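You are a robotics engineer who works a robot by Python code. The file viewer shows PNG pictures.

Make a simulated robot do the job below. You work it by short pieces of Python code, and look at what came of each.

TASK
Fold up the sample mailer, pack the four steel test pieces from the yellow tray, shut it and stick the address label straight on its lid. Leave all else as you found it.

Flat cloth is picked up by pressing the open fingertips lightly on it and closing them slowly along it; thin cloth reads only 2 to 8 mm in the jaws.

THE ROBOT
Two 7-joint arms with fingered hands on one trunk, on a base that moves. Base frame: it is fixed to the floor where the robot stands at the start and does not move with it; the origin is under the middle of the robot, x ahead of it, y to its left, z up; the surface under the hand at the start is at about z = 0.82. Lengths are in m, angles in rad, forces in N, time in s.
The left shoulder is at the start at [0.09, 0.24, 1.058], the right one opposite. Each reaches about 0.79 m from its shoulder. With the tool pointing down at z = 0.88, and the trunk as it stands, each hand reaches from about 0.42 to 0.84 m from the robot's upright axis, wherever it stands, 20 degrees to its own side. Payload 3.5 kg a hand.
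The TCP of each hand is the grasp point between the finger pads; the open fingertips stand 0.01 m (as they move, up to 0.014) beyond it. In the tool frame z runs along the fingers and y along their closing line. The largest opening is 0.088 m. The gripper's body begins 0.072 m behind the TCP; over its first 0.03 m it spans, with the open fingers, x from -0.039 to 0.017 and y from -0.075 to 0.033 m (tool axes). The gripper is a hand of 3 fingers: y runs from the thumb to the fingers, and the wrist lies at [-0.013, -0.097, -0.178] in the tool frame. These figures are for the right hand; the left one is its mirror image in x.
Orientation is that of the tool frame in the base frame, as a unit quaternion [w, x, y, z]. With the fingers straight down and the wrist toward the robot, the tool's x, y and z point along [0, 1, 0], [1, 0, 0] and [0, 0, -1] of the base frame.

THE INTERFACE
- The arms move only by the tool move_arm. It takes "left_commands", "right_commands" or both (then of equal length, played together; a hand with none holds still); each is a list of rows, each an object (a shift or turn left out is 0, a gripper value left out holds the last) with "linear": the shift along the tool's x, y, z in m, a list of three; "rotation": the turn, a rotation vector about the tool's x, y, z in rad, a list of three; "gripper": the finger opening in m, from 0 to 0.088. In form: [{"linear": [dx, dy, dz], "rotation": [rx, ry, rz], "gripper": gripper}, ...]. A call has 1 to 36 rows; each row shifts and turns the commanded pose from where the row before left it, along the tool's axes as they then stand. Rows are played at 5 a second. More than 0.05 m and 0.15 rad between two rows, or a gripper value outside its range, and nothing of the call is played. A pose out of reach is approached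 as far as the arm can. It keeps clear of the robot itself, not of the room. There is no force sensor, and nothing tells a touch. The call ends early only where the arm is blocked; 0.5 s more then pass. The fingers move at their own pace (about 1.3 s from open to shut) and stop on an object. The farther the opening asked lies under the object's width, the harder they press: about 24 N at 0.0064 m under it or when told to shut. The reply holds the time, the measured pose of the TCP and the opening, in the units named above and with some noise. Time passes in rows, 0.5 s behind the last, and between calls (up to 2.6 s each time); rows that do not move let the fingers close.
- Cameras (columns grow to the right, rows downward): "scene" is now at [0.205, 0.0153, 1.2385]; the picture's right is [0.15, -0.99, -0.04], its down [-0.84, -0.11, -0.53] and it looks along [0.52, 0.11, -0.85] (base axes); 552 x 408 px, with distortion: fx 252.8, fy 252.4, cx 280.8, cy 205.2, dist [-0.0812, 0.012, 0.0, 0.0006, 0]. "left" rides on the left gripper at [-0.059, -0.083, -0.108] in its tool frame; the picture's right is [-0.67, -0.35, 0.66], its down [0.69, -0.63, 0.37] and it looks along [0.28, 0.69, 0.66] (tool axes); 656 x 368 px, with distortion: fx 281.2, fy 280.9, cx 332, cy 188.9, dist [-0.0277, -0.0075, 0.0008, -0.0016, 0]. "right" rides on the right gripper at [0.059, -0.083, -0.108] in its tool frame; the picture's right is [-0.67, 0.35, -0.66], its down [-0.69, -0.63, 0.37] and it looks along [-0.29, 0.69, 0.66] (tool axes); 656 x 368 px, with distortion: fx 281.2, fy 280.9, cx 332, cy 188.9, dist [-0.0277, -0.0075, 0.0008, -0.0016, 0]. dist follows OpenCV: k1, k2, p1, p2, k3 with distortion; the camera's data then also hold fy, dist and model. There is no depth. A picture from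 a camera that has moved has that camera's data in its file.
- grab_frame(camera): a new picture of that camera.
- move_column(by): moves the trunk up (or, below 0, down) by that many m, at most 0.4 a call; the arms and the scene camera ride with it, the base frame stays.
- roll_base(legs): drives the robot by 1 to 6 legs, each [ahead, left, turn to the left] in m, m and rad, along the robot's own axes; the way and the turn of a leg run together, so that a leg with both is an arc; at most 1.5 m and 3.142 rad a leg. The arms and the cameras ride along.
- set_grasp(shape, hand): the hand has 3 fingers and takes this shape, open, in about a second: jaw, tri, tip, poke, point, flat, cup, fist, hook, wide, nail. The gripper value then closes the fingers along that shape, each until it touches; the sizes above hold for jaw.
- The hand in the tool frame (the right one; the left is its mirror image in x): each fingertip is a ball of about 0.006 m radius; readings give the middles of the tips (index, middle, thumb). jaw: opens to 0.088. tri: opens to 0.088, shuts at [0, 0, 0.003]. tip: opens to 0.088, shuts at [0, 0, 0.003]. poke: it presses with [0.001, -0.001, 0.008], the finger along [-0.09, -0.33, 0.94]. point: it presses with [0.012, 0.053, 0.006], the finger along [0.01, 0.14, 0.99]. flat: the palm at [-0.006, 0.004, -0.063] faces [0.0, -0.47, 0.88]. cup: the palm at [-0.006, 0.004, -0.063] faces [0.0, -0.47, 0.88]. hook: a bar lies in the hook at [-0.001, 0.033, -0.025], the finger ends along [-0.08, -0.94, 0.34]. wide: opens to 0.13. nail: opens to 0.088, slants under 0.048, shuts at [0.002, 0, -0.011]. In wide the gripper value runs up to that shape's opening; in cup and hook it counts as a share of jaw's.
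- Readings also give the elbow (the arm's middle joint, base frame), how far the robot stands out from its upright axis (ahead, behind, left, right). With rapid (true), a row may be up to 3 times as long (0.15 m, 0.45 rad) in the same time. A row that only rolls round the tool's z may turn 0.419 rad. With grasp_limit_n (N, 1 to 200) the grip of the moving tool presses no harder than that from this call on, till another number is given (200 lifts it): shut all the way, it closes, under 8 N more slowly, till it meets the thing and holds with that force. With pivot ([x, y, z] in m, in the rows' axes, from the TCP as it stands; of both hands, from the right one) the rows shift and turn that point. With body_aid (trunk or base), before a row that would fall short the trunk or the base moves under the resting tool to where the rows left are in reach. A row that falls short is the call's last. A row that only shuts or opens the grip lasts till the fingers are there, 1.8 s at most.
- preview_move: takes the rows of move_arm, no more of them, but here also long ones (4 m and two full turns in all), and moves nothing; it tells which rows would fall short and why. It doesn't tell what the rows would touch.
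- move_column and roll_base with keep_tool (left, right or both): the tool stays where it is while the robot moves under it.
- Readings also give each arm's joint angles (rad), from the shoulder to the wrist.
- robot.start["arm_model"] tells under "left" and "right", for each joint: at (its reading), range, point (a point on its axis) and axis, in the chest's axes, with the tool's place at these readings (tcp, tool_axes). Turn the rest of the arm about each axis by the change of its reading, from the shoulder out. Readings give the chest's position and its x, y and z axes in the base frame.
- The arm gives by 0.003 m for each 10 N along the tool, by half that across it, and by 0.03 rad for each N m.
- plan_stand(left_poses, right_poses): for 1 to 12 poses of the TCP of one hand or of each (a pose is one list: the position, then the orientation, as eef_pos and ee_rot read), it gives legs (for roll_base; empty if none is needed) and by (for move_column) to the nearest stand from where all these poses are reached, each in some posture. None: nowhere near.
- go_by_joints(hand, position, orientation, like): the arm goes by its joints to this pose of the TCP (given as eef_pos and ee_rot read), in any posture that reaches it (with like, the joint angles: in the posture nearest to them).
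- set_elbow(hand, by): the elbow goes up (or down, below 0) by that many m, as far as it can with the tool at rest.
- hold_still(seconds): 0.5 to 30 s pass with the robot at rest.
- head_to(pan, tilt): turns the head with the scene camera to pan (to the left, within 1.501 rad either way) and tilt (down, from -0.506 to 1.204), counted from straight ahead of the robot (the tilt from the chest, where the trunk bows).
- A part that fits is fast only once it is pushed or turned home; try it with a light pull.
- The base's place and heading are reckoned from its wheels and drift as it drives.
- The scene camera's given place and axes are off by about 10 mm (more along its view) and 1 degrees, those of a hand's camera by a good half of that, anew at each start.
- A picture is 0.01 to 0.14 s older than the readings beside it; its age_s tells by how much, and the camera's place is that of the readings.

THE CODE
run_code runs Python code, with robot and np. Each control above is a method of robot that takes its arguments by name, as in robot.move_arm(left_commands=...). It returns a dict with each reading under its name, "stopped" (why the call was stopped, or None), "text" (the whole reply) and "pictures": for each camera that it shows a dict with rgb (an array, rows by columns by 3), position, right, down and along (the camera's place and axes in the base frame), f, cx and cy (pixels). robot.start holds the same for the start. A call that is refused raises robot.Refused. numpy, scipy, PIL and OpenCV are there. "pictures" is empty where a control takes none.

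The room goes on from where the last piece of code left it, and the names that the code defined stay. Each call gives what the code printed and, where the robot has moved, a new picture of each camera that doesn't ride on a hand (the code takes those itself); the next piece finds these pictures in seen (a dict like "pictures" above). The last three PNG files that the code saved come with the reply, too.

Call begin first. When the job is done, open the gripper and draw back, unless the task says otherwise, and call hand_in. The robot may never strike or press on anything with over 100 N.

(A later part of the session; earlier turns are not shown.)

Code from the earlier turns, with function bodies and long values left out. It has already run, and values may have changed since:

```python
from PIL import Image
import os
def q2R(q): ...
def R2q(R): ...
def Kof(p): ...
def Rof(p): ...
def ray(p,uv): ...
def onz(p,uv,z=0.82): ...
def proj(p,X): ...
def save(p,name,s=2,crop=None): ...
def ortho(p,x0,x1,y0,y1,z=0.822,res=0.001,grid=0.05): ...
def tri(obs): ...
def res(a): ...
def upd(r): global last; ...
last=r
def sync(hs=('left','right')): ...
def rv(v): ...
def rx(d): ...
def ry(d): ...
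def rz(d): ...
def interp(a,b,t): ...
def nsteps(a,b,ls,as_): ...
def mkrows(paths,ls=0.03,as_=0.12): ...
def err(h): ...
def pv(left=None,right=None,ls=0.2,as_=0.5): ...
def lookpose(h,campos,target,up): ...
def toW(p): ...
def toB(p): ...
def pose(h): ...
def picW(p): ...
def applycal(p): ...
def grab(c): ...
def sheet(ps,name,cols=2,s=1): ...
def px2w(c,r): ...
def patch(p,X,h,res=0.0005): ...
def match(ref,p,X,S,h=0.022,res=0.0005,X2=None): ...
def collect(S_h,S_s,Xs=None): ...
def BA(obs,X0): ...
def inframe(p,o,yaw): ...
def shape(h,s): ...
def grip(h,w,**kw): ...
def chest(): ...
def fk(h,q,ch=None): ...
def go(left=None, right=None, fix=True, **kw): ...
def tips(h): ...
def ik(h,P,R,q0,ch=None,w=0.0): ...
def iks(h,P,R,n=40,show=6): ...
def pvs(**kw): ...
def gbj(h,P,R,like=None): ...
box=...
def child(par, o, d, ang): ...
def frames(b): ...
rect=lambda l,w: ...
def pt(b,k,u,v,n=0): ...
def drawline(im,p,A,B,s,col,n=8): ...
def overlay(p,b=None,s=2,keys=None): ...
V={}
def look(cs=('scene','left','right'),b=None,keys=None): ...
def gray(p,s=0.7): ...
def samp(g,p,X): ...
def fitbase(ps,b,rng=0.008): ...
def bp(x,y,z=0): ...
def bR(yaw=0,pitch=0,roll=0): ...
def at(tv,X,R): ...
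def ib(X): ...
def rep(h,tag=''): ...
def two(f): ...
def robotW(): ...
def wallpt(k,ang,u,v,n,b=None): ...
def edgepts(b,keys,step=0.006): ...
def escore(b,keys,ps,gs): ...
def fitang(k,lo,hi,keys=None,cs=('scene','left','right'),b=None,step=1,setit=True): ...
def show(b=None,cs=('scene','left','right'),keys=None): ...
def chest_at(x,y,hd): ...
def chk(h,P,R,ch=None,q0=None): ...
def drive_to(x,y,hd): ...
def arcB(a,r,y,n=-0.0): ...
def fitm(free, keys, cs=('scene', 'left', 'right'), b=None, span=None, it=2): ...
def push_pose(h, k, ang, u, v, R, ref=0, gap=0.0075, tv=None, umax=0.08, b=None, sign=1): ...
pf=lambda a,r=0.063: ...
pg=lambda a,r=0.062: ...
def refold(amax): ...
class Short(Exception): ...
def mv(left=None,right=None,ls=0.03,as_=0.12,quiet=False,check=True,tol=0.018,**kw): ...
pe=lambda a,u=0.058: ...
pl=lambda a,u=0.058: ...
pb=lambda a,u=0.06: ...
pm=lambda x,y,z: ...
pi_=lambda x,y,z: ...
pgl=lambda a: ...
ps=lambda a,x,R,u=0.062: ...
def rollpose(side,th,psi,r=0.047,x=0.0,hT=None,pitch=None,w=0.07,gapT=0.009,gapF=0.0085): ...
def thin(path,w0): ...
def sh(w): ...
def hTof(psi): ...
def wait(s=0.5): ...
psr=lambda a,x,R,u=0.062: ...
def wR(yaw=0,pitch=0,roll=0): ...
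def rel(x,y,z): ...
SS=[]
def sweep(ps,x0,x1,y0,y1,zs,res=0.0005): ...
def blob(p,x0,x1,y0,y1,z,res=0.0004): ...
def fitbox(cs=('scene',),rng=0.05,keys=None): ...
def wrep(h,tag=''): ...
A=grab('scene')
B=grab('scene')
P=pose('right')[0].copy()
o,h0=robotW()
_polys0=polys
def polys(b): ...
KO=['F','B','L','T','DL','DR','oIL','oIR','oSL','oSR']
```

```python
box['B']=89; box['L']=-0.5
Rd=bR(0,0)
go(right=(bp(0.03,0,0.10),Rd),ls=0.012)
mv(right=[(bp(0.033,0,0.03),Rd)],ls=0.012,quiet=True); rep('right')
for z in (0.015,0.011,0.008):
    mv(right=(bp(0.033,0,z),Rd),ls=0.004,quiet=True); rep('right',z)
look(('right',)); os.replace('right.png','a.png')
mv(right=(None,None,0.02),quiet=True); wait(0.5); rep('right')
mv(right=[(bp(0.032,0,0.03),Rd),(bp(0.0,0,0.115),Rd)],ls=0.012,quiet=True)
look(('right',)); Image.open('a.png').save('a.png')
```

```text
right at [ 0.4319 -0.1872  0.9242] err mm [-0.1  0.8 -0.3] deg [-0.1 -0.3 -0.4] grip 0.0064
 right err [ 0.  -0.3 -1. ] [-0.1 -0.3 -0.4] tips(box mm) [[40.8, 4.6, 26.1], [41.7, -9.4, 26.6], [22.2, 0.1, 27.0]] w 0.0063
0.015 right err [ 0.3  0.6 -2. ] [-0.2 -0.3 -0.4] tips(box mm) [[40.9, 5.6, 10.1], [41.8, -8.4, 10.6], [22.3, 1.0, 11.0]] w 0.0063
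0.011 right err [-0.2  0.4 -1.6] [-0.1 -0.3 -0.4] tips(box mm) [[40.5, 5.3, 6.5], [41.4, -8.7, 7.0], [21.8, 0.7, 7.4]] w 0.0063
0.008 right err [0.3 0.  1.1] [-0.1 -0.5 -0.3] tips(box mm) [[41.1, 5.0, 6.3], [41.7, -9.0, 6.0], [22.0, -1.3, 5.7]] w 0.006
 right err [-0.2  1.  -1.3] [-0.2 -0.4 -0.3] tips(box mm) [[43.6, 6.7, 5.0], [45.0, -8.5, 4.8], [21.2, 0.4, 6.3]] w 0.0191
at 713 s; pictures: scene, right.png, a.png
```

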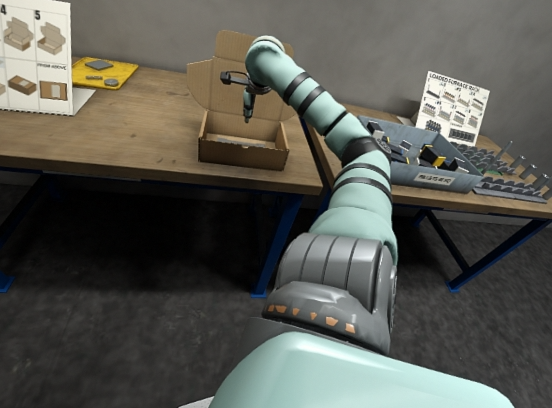

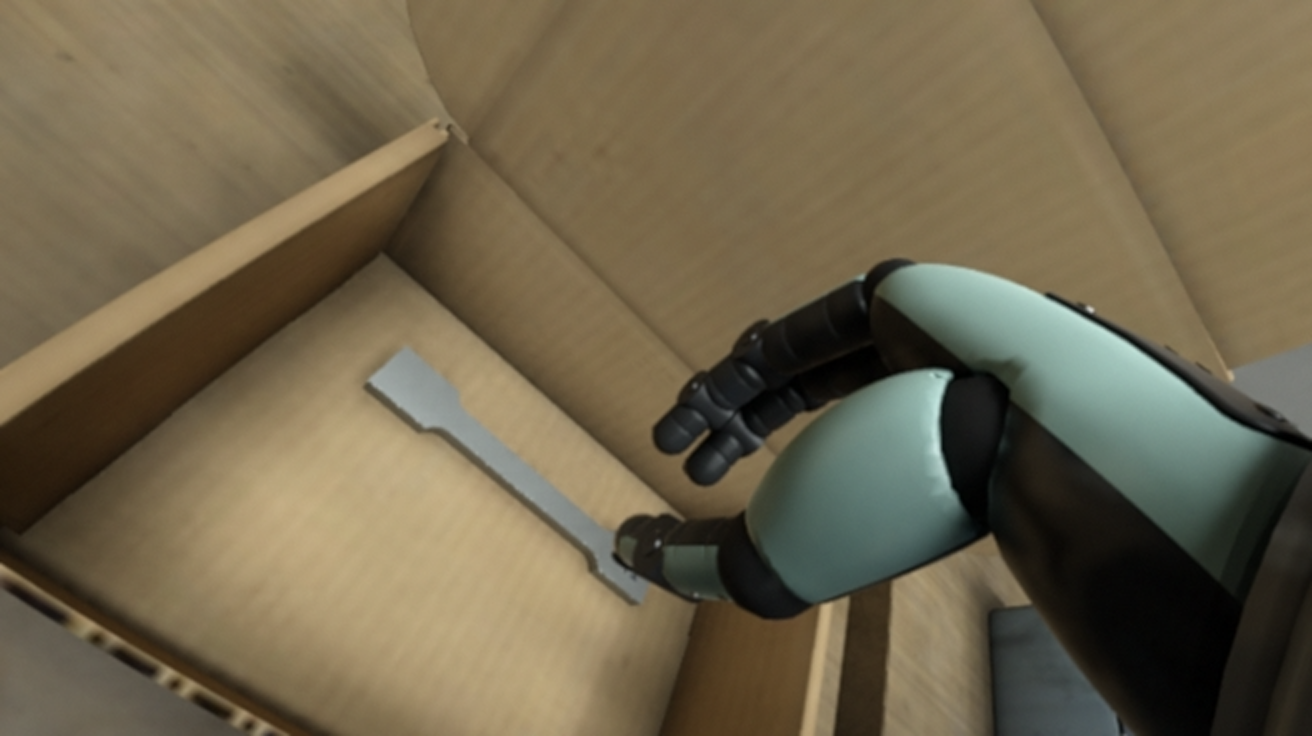

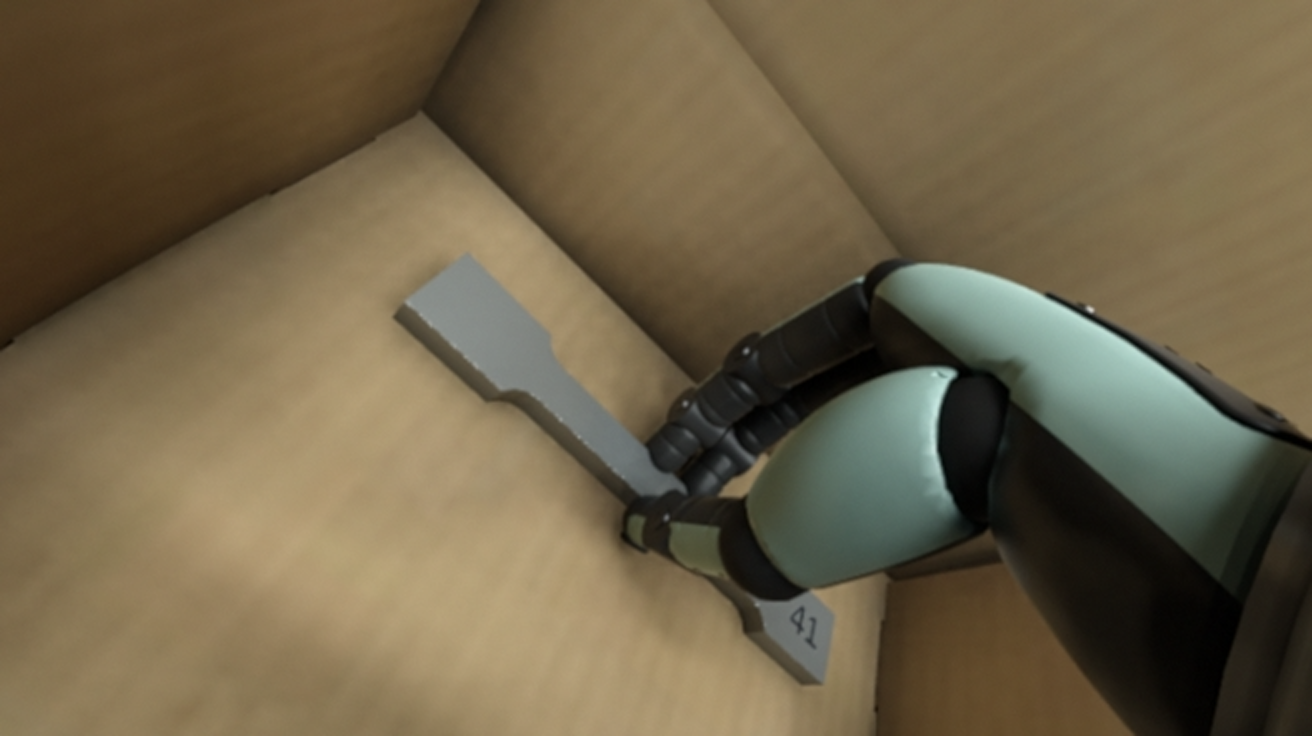

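```python
grip('right',0.0,quiet=True); Rd=bR(0,3)
go(right=[(bp(0.006,0.002,0.05),Rd),(bp(0.006,0.002,0.018),Rd)],ls=0.015)
mv(right=(bp(0.006,0.002,0.0105),Rd),ls=0.004,quiet=True); rep('right')
mv(right=(bp(0.039,0.002,0.0105),Rd),ls=0.004,quiet=True); rep('right')
mv(right=[(bp(0.033,0.002,0.012),Rd),(bp(0.02,0,0.04),Rd),(bp(0.0,0,0.115),bR(0,0))],ls=0.012,quiet=True)
look(('scene','right'),b=box,keys=KO)
```

```text
right at [ 0.4086 -0.1823  0.8423] err mm [ 0.2  1.1 -0.2] deg [ 0.3 -0.5  0.1] grip 0.0
 right err [-0.6  2.  -0.6] [ 0.1 -0.5  0.1] tips(box mm) [[8.5, 6.9, 6.3], [5.0, -4.6, 7.4], [2.4, 2.1, 7.7]] w 0.0
 right err [-0.3  0.2  0.6] [ 0.3 -0.5  0.1] tips(box mm) [[41.3, 4.1, 8.7], [38.6, -6.5, 8.5], [36.0, 0.2, 8.9]] w 0.0
at 723 s; pictures: scene, scene.png, right.png
```

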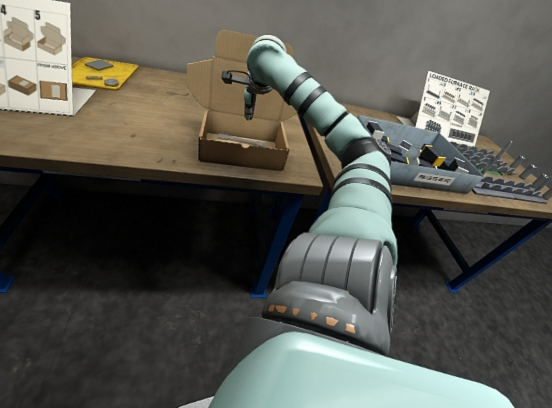

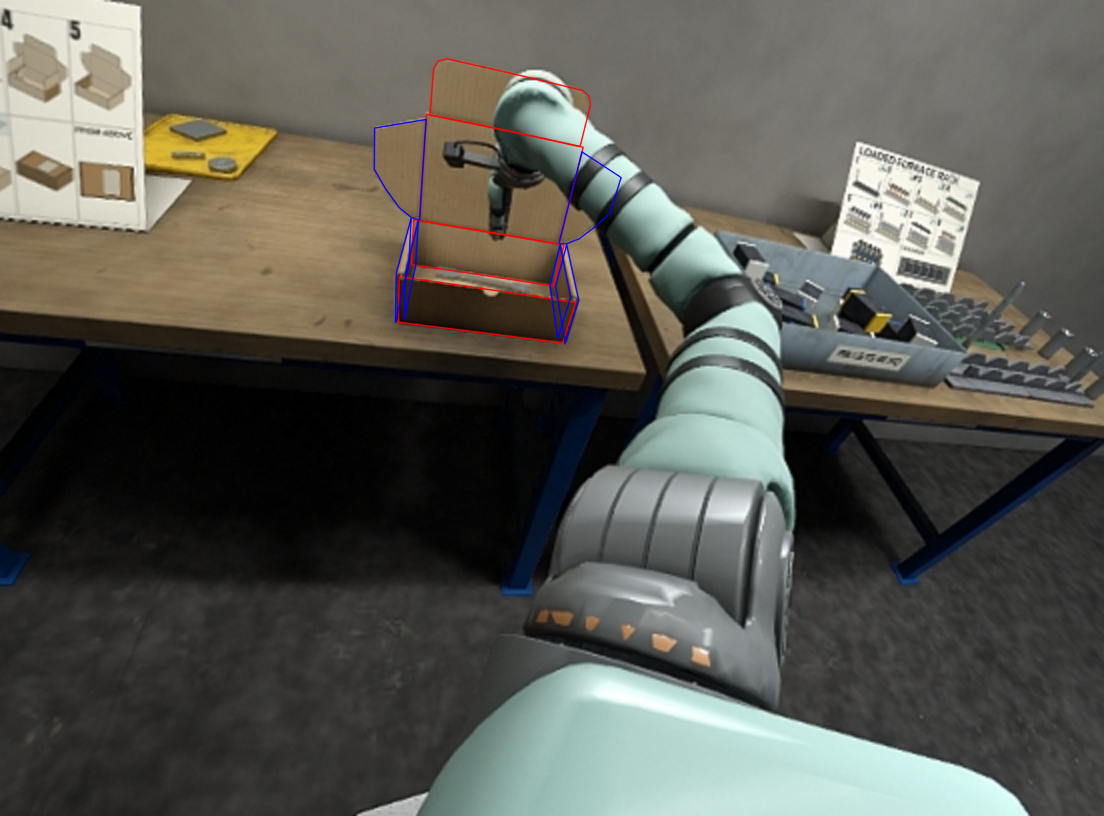

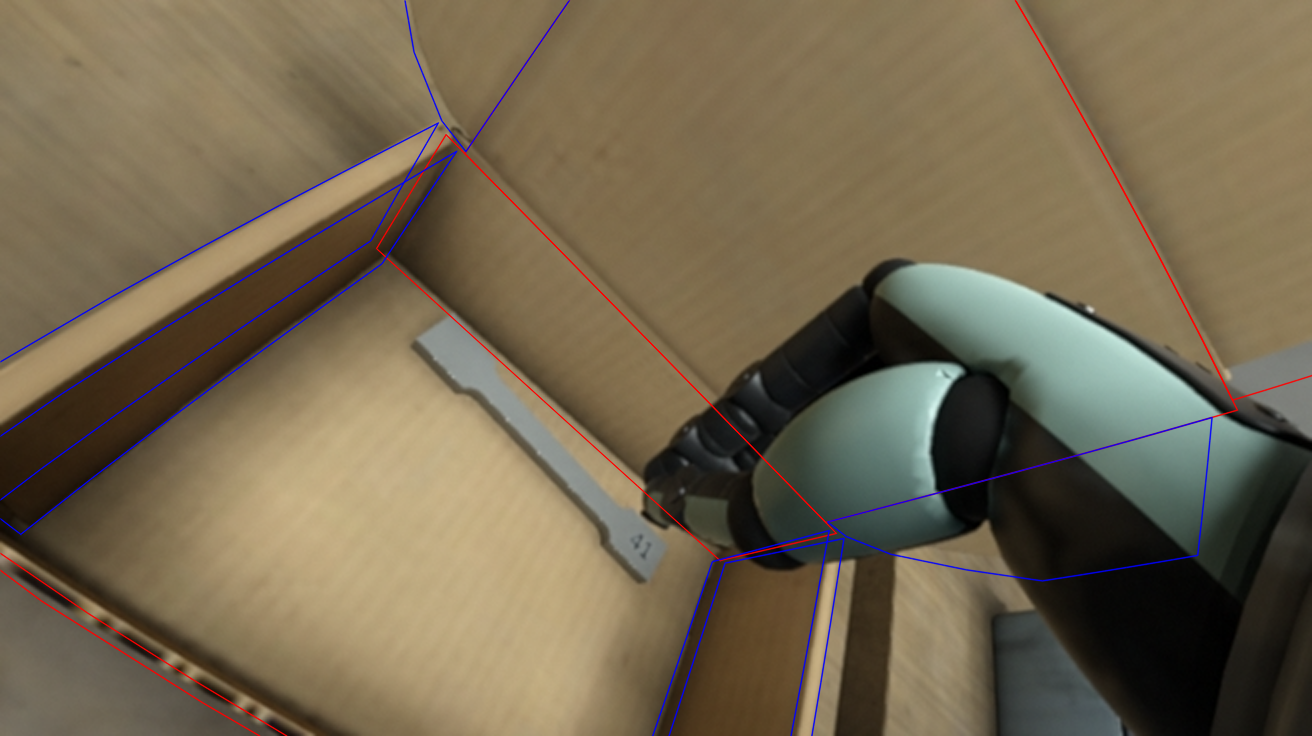

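```python
def card_corner(p,guess,z=0.824):
    # nearest white corner of the card's foot, from an ortho view of the bench
    x0,x1,y0,y1=guess[0]-0.07,guess[0]+0.05,guess[1]-0.07,guess[1]+0.07; res=0.001
    im=ortho(p,x0,x1,y0,y1,z=z,res=res,grid=0).astype(float)
    m=(im.min(2)>150)&(im[...,2]>0.82*im[...,0])
    r,c=np.nonzero(m); X=x1-r*res; Y=y1-c*res; k=np.argmin(X+Y); return np.round([X[k],Y[k]],4)
o,h0=robotW(); drive_to(-0.36,0.225,h0); o,h0=robotW()
grip('right',0.088,quiet=True)
go(right=(np.array([o[0]+0.815,o[1]+0.0,0.91]),wR(70,0))); print(last['right_joint angles'],toW(last['right_elbow']))
look(('scene','right')); print(card_corner(V['scene'],(0.527,0.33)),card_corner(V['right'],(0.527,0.33)))
fitbox(rng=0.04); show(box,('scene',),keys=KO)
```

```text
(array([-0.3644,  0.2292,  0.    ]), np.float64(58.44169510334397))
right at [0.4504 0.2291 0.91  ] err mm [-0.2 -0.1  0. ] deg [-0.  -0.1 -0.1] grip 0.0822
[0.236, 1.375, 0.634, 1.007, 2.087, -1.799, -0.234] [0.1633 0.0601 1.0008]
[0.531 0.313] [0.531 0.314]
{'x': 0.3996, 'y': -0.1808, 'yaw': -5.1432} 1713
at 734 s; pictures: scene, right.png, scene.png
```

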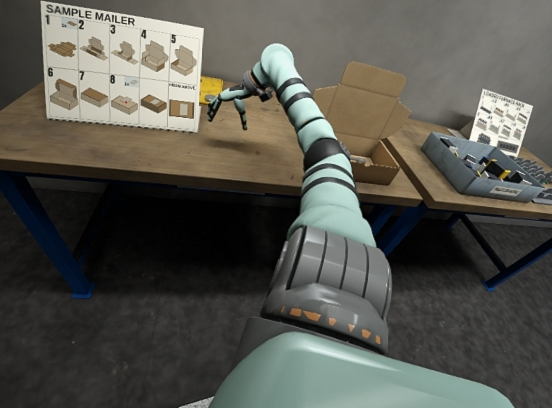

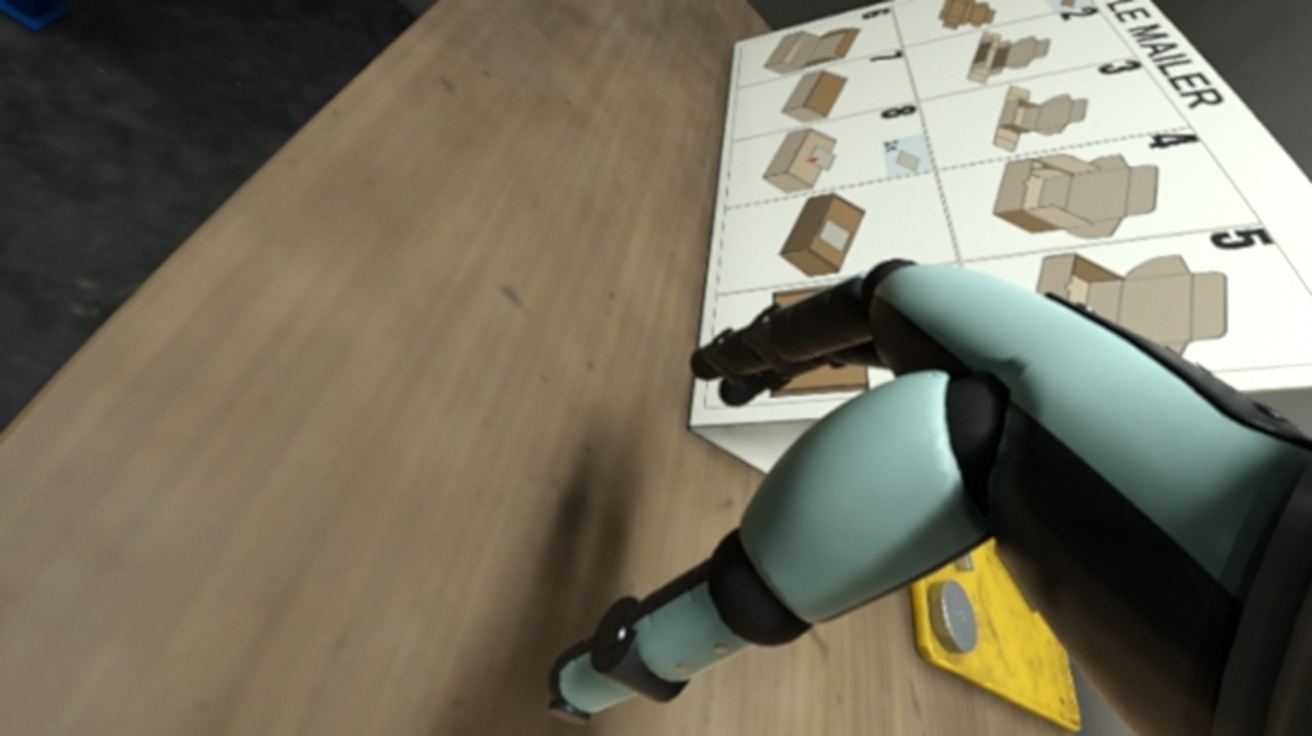

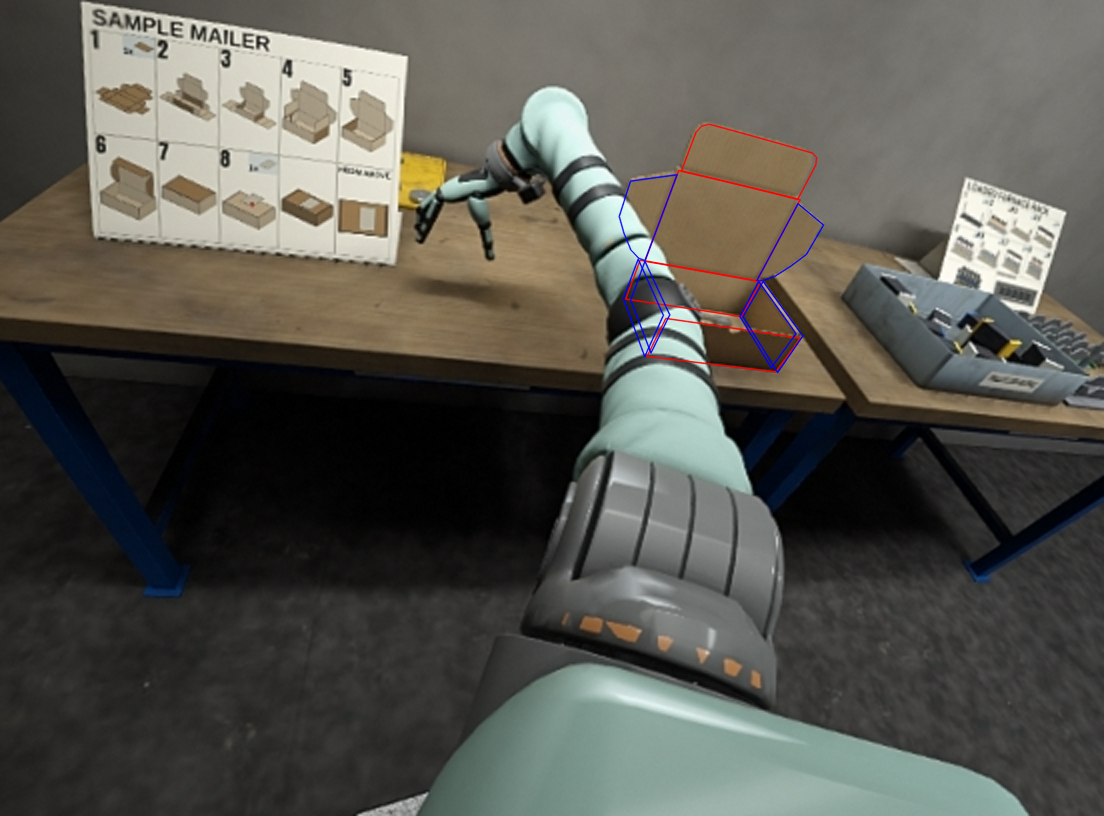

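```python
grip('right',0.02,quiet=True)
go(right=(np.array([o[0]+0.836,o[1]+0.0,0.905]),wR(70,0))); print(last['right_joint angles'],toW(last['right_elbow']))
drive_to(-0.10,0.226,h0); print(pose('right')[0],toW(last['right_elbow']))
drive_to(0.088,0.222,h0); print(pose('right')[0],toW(last['right_elbow']))
go(right=(np.array([0.925,0.27,0.90]),wR(57,0),0.088)); print(last['right_joint angles'],toW(last['right_elbow']))
look(('scene','right'))
print('disc',blob(V['right'],0.75,0.83,0.23,0.31,0.8385),'charpy',blob(V['right'],0.79,0.845,0.30,0.39,0.834),'plate',blob(V['right'],0.89,1.015,0.30,0.44,0.834))
```

```text
right at [0.4719 0.2289 0.9059] err mm [ 0.3 -0.3  0.9] deg [ 0.   0.  -0.2] grip 0.0197
[0.421, 1.401, 0.506, 0.812, 2.059, -1.806, -0.339] [0.1741 0.0855 1.0118]
(array([-0.095 ,  0.2211,  0.    ]), np.float64(58.21251198529164))
[0.7371 0.2191 0.9047] [0.4411 0.078  1.0141]
(array([0.0883, 0.2211, 0.    ]), np.float64(58.040624646752384))
[0.924  0.2171 0.906 ] [0.6238 0.0786 1.0153]
right at [0.9251 0.2701 0.8991] err mm [ 0.1  0.1 -0.9] deg [-0.1 -0.2  0. ] grip 0.079
[0.396, 1.372, 0.412, 1.033, 1.876, -1.583, -0.037] [0.6254 0.0749 0.9986]
disc [803.  265.4  30.2   7.3 -75. ] charpy [816.2 327.1  56.5  10.  -77.7] plate [950.8 346.6  76.7  74.3  56.3]
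at 743 s; pictures: scene, scene.png, right.png
```

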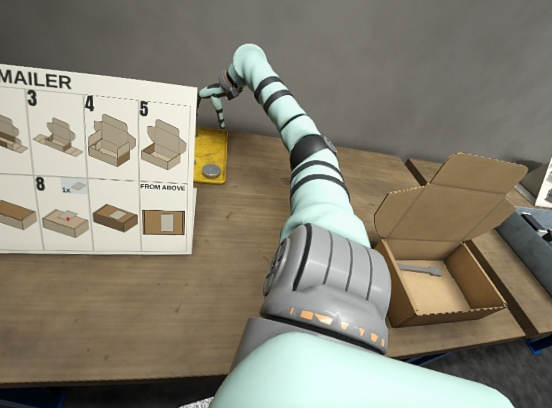

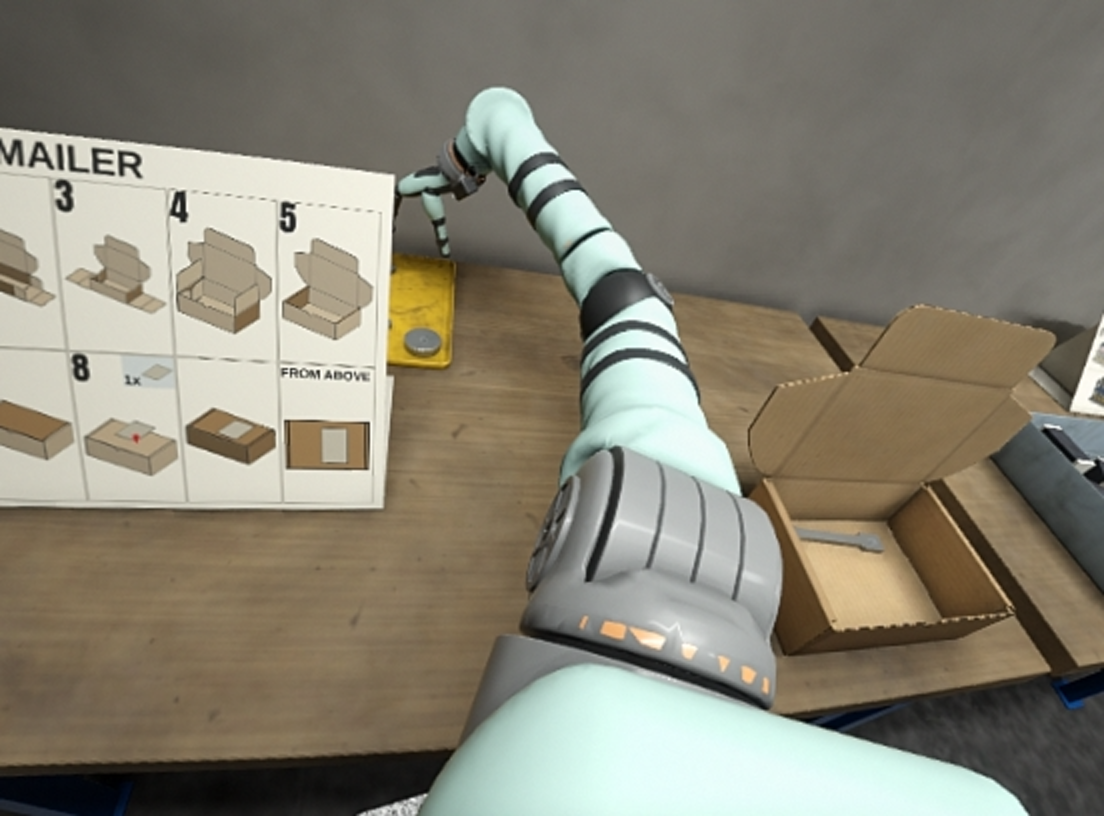

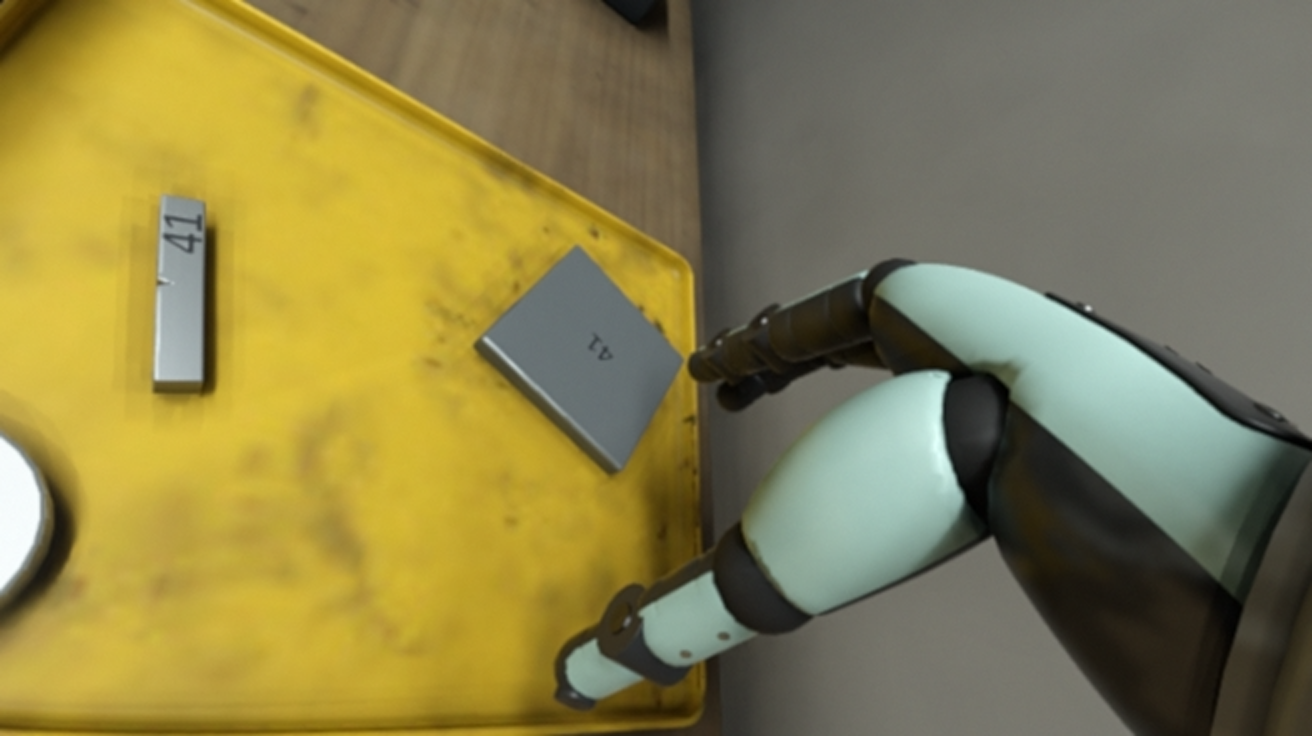

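```python
C=np.array([onz(V['right'],uv,0.8335)[0] for uv in [(288.5,123),(341.5,179.5),(309.5,233.5),(240.5,170.5)]]); print(np.round(C,4),C.mean(0),[round(float(np.linalg.norm(C[i]-C[i-1])),4) for i in range(4)])
G=C.mean(0)*[1,1,0]; Rg=wR(56.3,0)
go(right=(G+[0,0,0.86],Rg),ls=0.015); print(toW(last['right_elbow']),last['right_joint angles']); wrep('right')
look(('right',)); os.replace('right.png','a.png')
print('plate',blob(V['right'],0.89,1.015,0.28,0.42,0.8335))
for z in (0.843,0.836,0.832):
    mv(right=(G+[0,0,z],Rg),ls=0.005,quiet=True); wrep('right',z)
look(('right',)); Image.open('a.png').save('a.png')
```

```text
[[0.9421 0.3978 0.8335]
 [1.0029 0.3573 0.8335]
 [0.9609 0.2975 0.8335]
 [0.9007 0.3362 0.8335]] [0.9517 0.3472 0.8335] [0.0742, 0.073, 0.073, 0.0716]
right at [0.952  0.3466 0.8604] err mm [ 0.3 -0.6  0.4] deg [ 0.3  0.  -0.1] grip 0.0861
[0.6382 0.159  0.9936] [0.827, 1.241, 0.127, 0.75, 1.667, -1.484, -0.141]
 right err [ 0.3 -0.6  0.4] [ 0.3  0.  -0.1] tips [[974.9, 390.8, 858.0], [987.4, 382.9, 857.8], [924.2, 305.5, 859.7]] w 0.0861
plate [944.4 351.   75.1  60.5  55.8]
0.843 right err [ 1.4 -0.9 -0.3] [ 0.3  0.  -0.1] tips [[975.9, 390.6, 840.3], [988.5, 382.7, 840.1], [925.3, 305.2, 842.0]] w 0.0861
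0.836 right err [ 0.5 -1.1 -0.5] [ 0.3  0.  -0.1] tips [[975.1, 390.4, 833.1], [987.6, 382.5, 832.9], [924.4, 305.0, 834.8]] w 0.0861
0.832 right err [ 0.7 -0.8  2.1] [ 0.3 -0.1 -0.1] tips [[975.2, 390.6, 831.8], [987.8, 382.7, 831.6], [924.6, 305.3, 833.3]] w 0.086
at 747 s; pictures: scene, right.png, a.png
```

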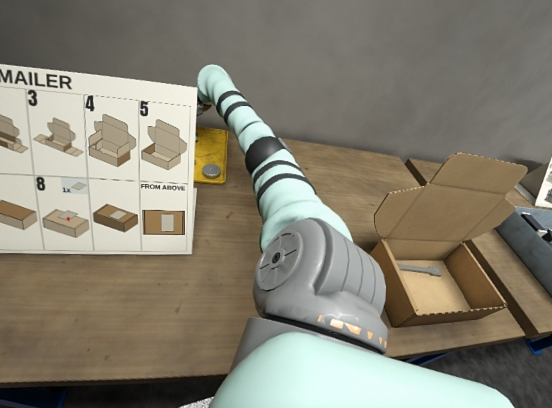

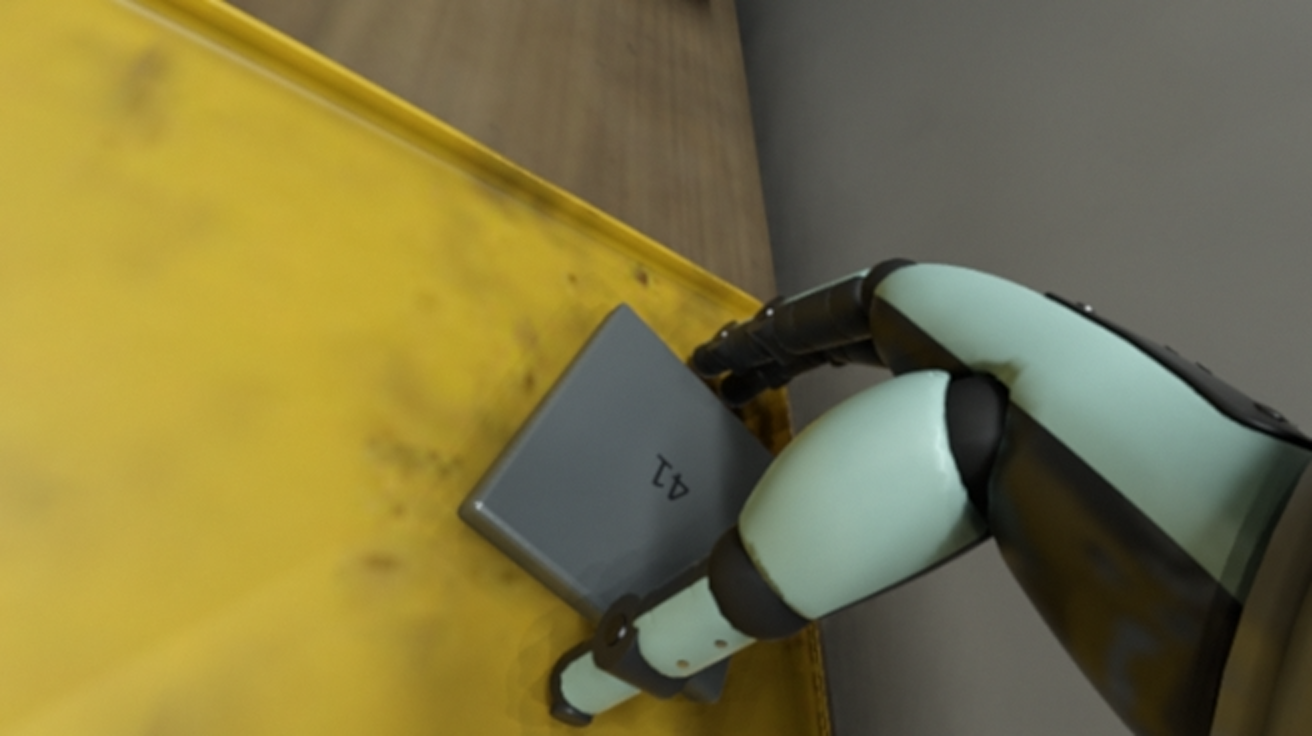

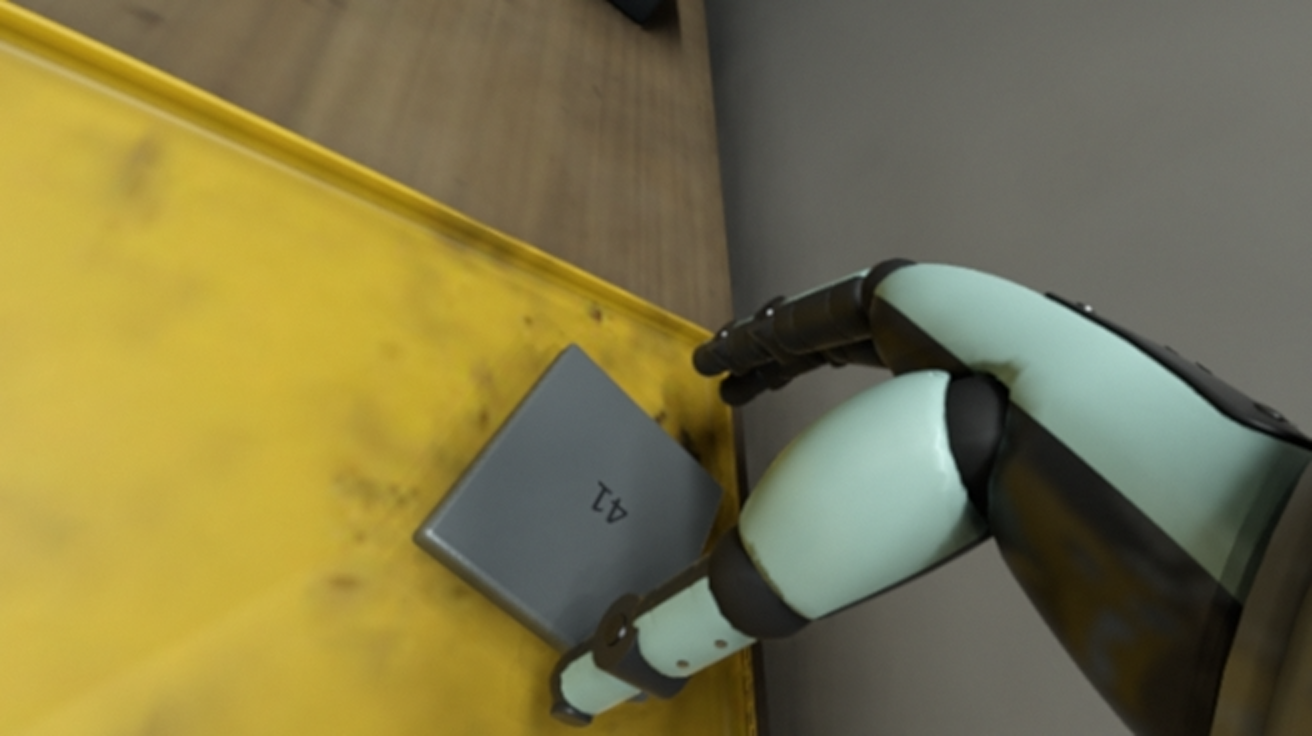

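```python
Rg=wR(56.3,1.2)
mv(right=(G+[0,0,0.8315],Rg),ls=0.005,quiet=True); wrep('right')
mv(right=(None,None,0.0),grasp_limit_n=200,quiet=True); wait(0.6); wrep('right')
mv(right=(G+[0,0,0.846],Rg),ls=0.003,quiet=True); wrep('right'); A=grab('right'); wait(3); wrep('right')
look(('right',)); save(A,'a.png')
```

```text
right err [ 1.1  0.2 -0.1] [ 0.4 -0.1 -0.1] tips [[975.6, 391.7, 830.2], [988.1, 383.8, 830.0], [925.0, 306.3, 829.5]] w 0.086
 right err [ 0.9 -1.3  1.9] [ 0.1  0.1 -0.2] tips [[971.1, 381.5, 830.3], [982.3, 374.6, 831.0], [928.4, 310.4, 830.5]] w 0.0702
 right err [ 2.1 -1.1 -0.1] [ 0.3  0.1 -0.1] tips [[972.2, 381.8, 842.9], [983.5, 374.9, 843.5], [930.4, 310.9, 842.2]] w 0.0703
 right err [ 2.1 -1.1 -0.5] [ 0.3  0.1 -0.1] tips [[972.2, 381.8, 842.5], [983.5, 374.9, 843.1], [930.4, 310.9, 841.8]] w 0.0703
at 754 s; pictures: scene, right.png, a.png
```

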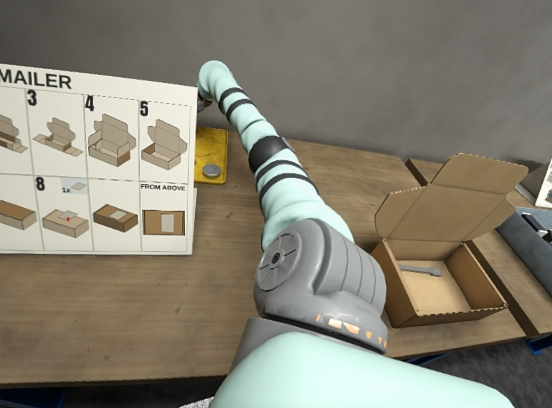

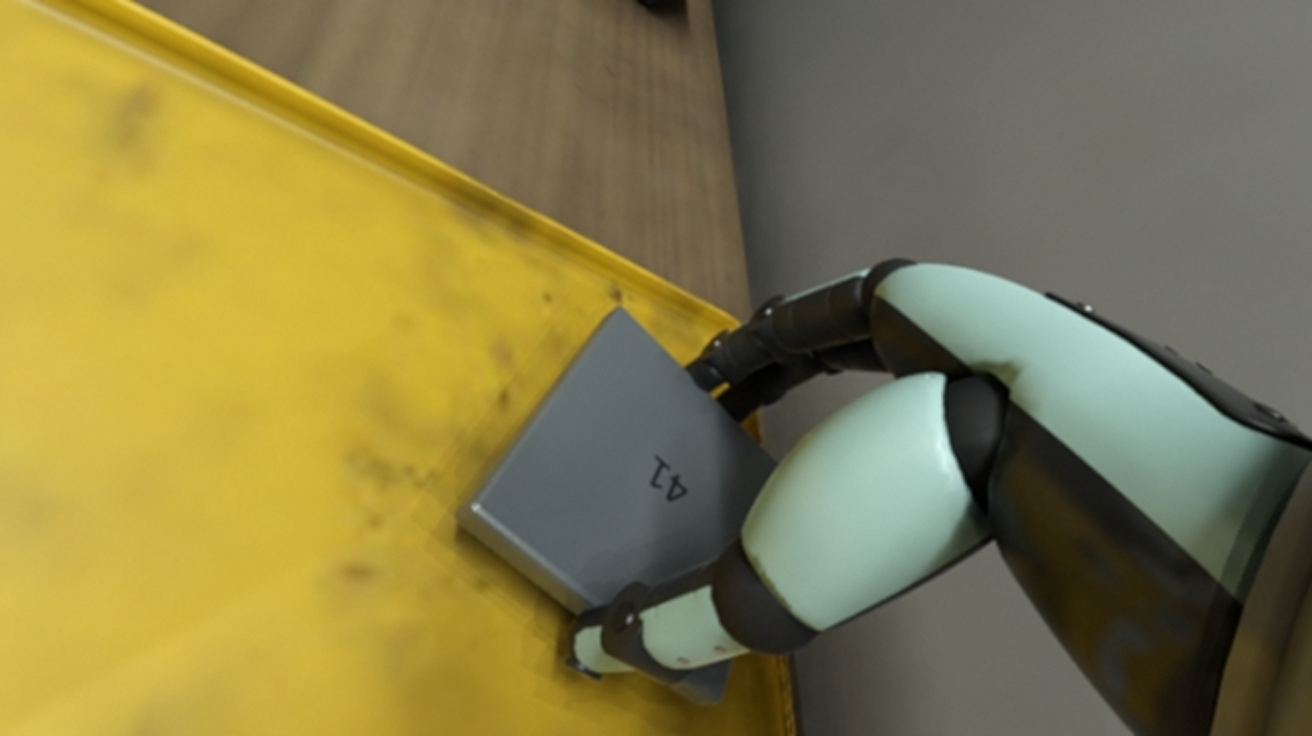

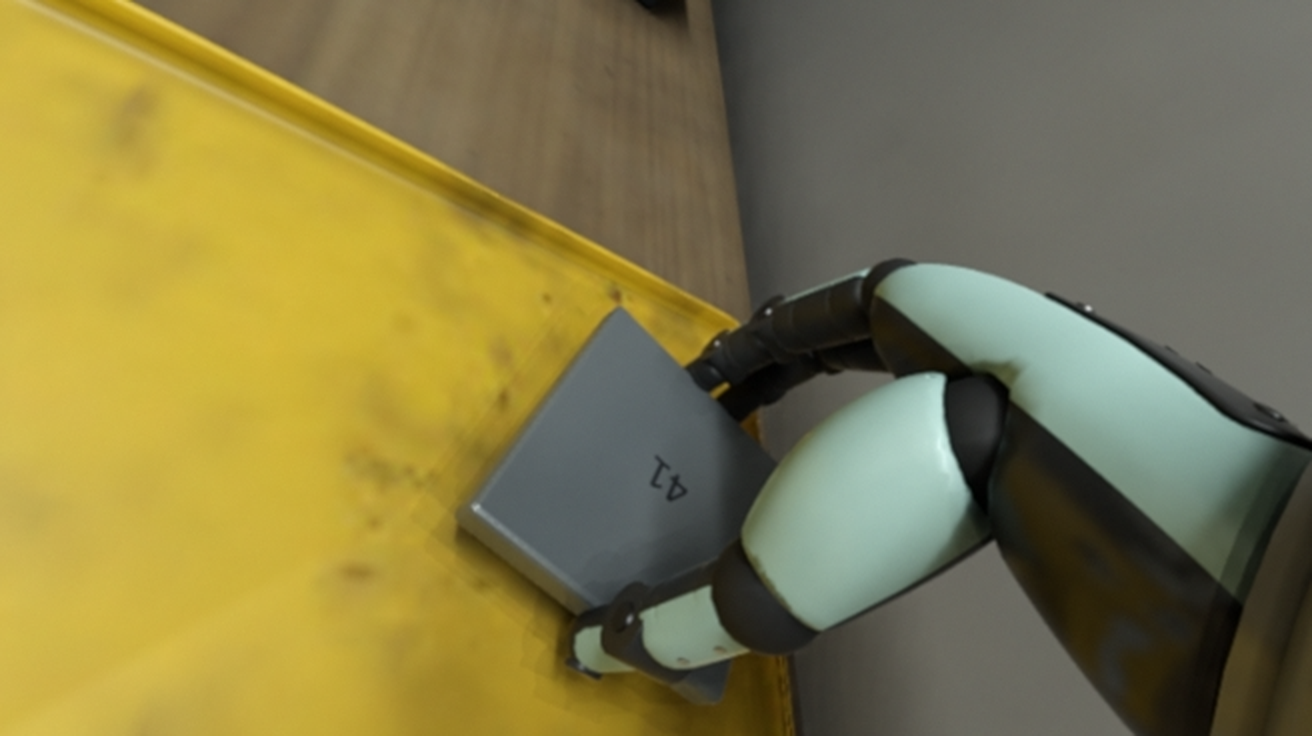

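```python
mv(right=[(G+[0,0,0.865],Rg)],ls=0.006,quiet=True)
mv(right=[(np.array([0.925,0.27,0.868]),wR(70,1.2)),(np.array([0.902,0.205,0.868]),wR(83,1.2))],ls=0.01,as_=0.05,quiet=True); wrep('right'); print(toW(last['right_elbow']),last['right_joint angles'])
look(('scene',)); fitbox(rng=0.04); fl=polys(box)['DL']; print('flap',np.round(fl[5],3)); show(box,('scene',),keys=KO); os.replace('scene.png','a.png')
assert toW(last['right_elbow'])[1]-fl[:,1].max()>0.075
o,h0=robotW(); drive_to(o[0]-0.52,o[1],h0); wrep('right')
look(('scene','right')); Image.open('a.png').save('a.png')
```

```text
right err [ 2.  -1.5 -1.3] [ 0.6 -0.1  0.1] tips [[903.2, 243.8, 863.2], [917.5, 242.6, 864.7], [899.0, 162.1, 862.9]] w 0.0705
[0.6214 0.0699 0.9921] [0.356, 1.339, 0.562, 0.782, 2.189, -1.918, -0.565]
{'x': 0.4076, 'y': -0.1855, 'yaw': -5.1432} 1968
flap [ 0.505 -0.02   1.019]
(array([-0.4388,  0.2209,  0.    ]), np.float64(57.52496263113465))
 right err [0. 0. 0.] [0. 0. 0.] tips [[376.5, 236.6, 862.3], [391.6, 235.8, 863.6], [375.0, 154.9, 861.4]] w 0.0706
at 762 s; pictures: scene, scene.png, right.png, a.png
```

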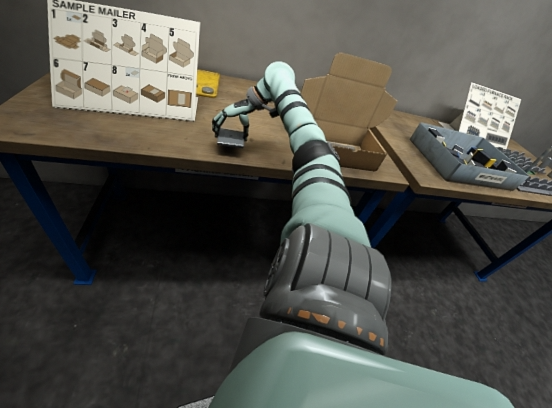

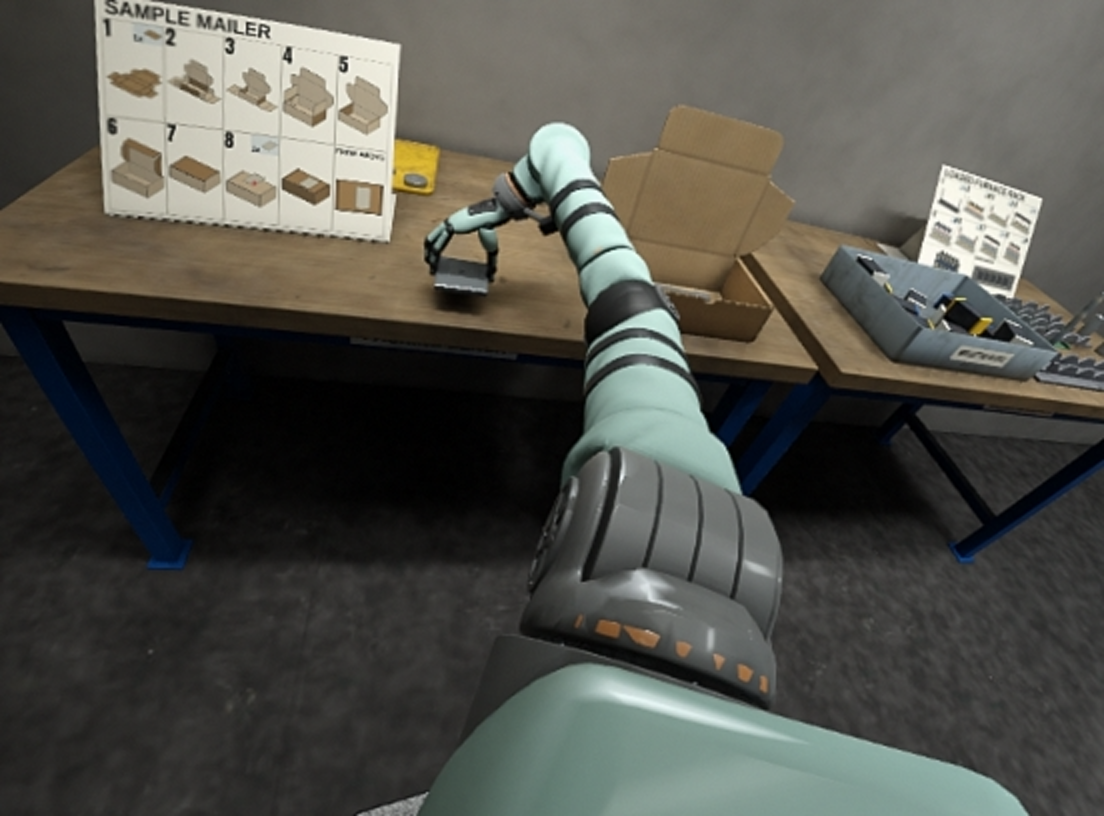

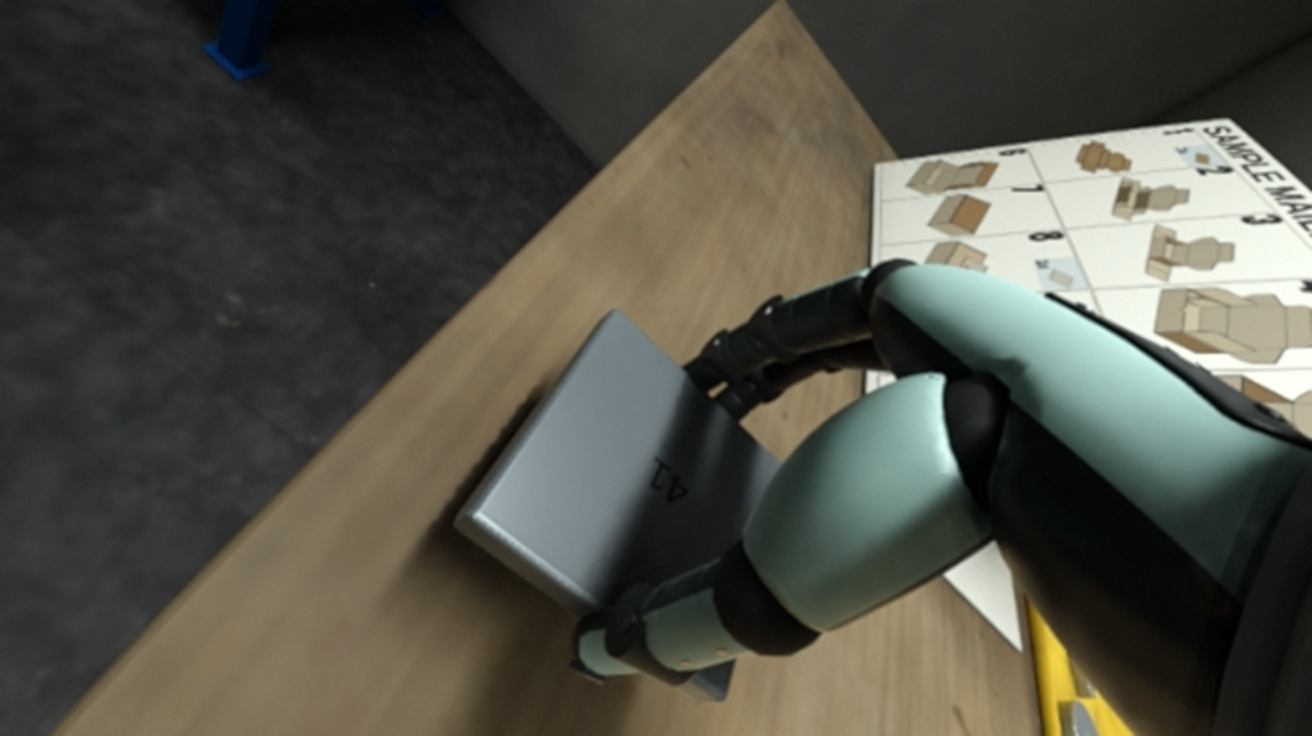

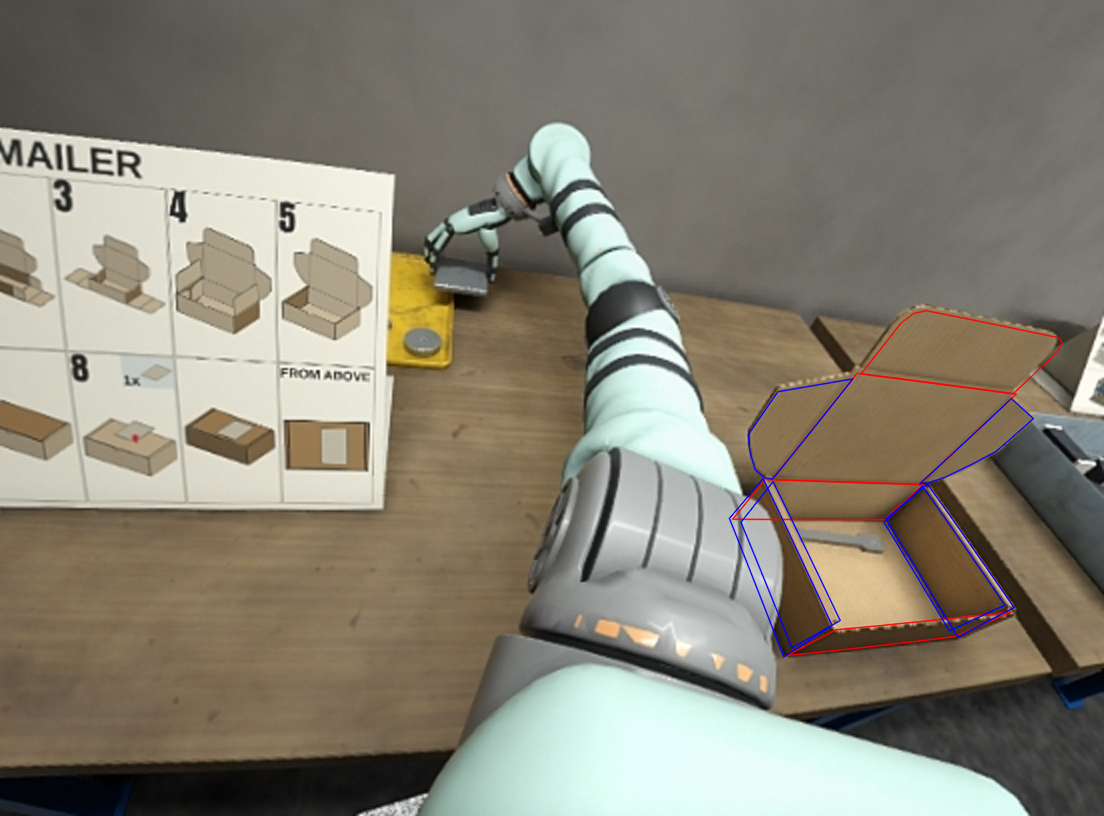

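```python
P=pose('right')[0].copy()
mv(right=(np.array([P[0]-0.015,P[1],0.935]),None),ls=0.008,quiet=True)
o,h0=robotW(); drive_to(o[0],o[1]-0.355,h0); wrep('right')
look(('scene','right')); box['y']-=0.015; box['x']-=0.008; fitbox(cs=('scene','right'),rng=0.03); show(box,('scene','right'),keys=KO); print(ib(pose('right')[0]))
```

```text
(array([-0.4376, -0.1494,  0.    ]), np.float64(57.00930061551692))
 right err [0. 0. 0.] [0. 0. 0.] tips [[364.3, -131.7, 932.2], [379.4, -132.7, 933.5], [359.5, -211.6, 930.9]] w 0.0706
{'x': 0.3992, 'y': -0.2001, 'yaw': -5.6432} 2359
[-0.0366  0.025   0.1111]
at 767 s; pictures: scene, scene.png, right.png
```

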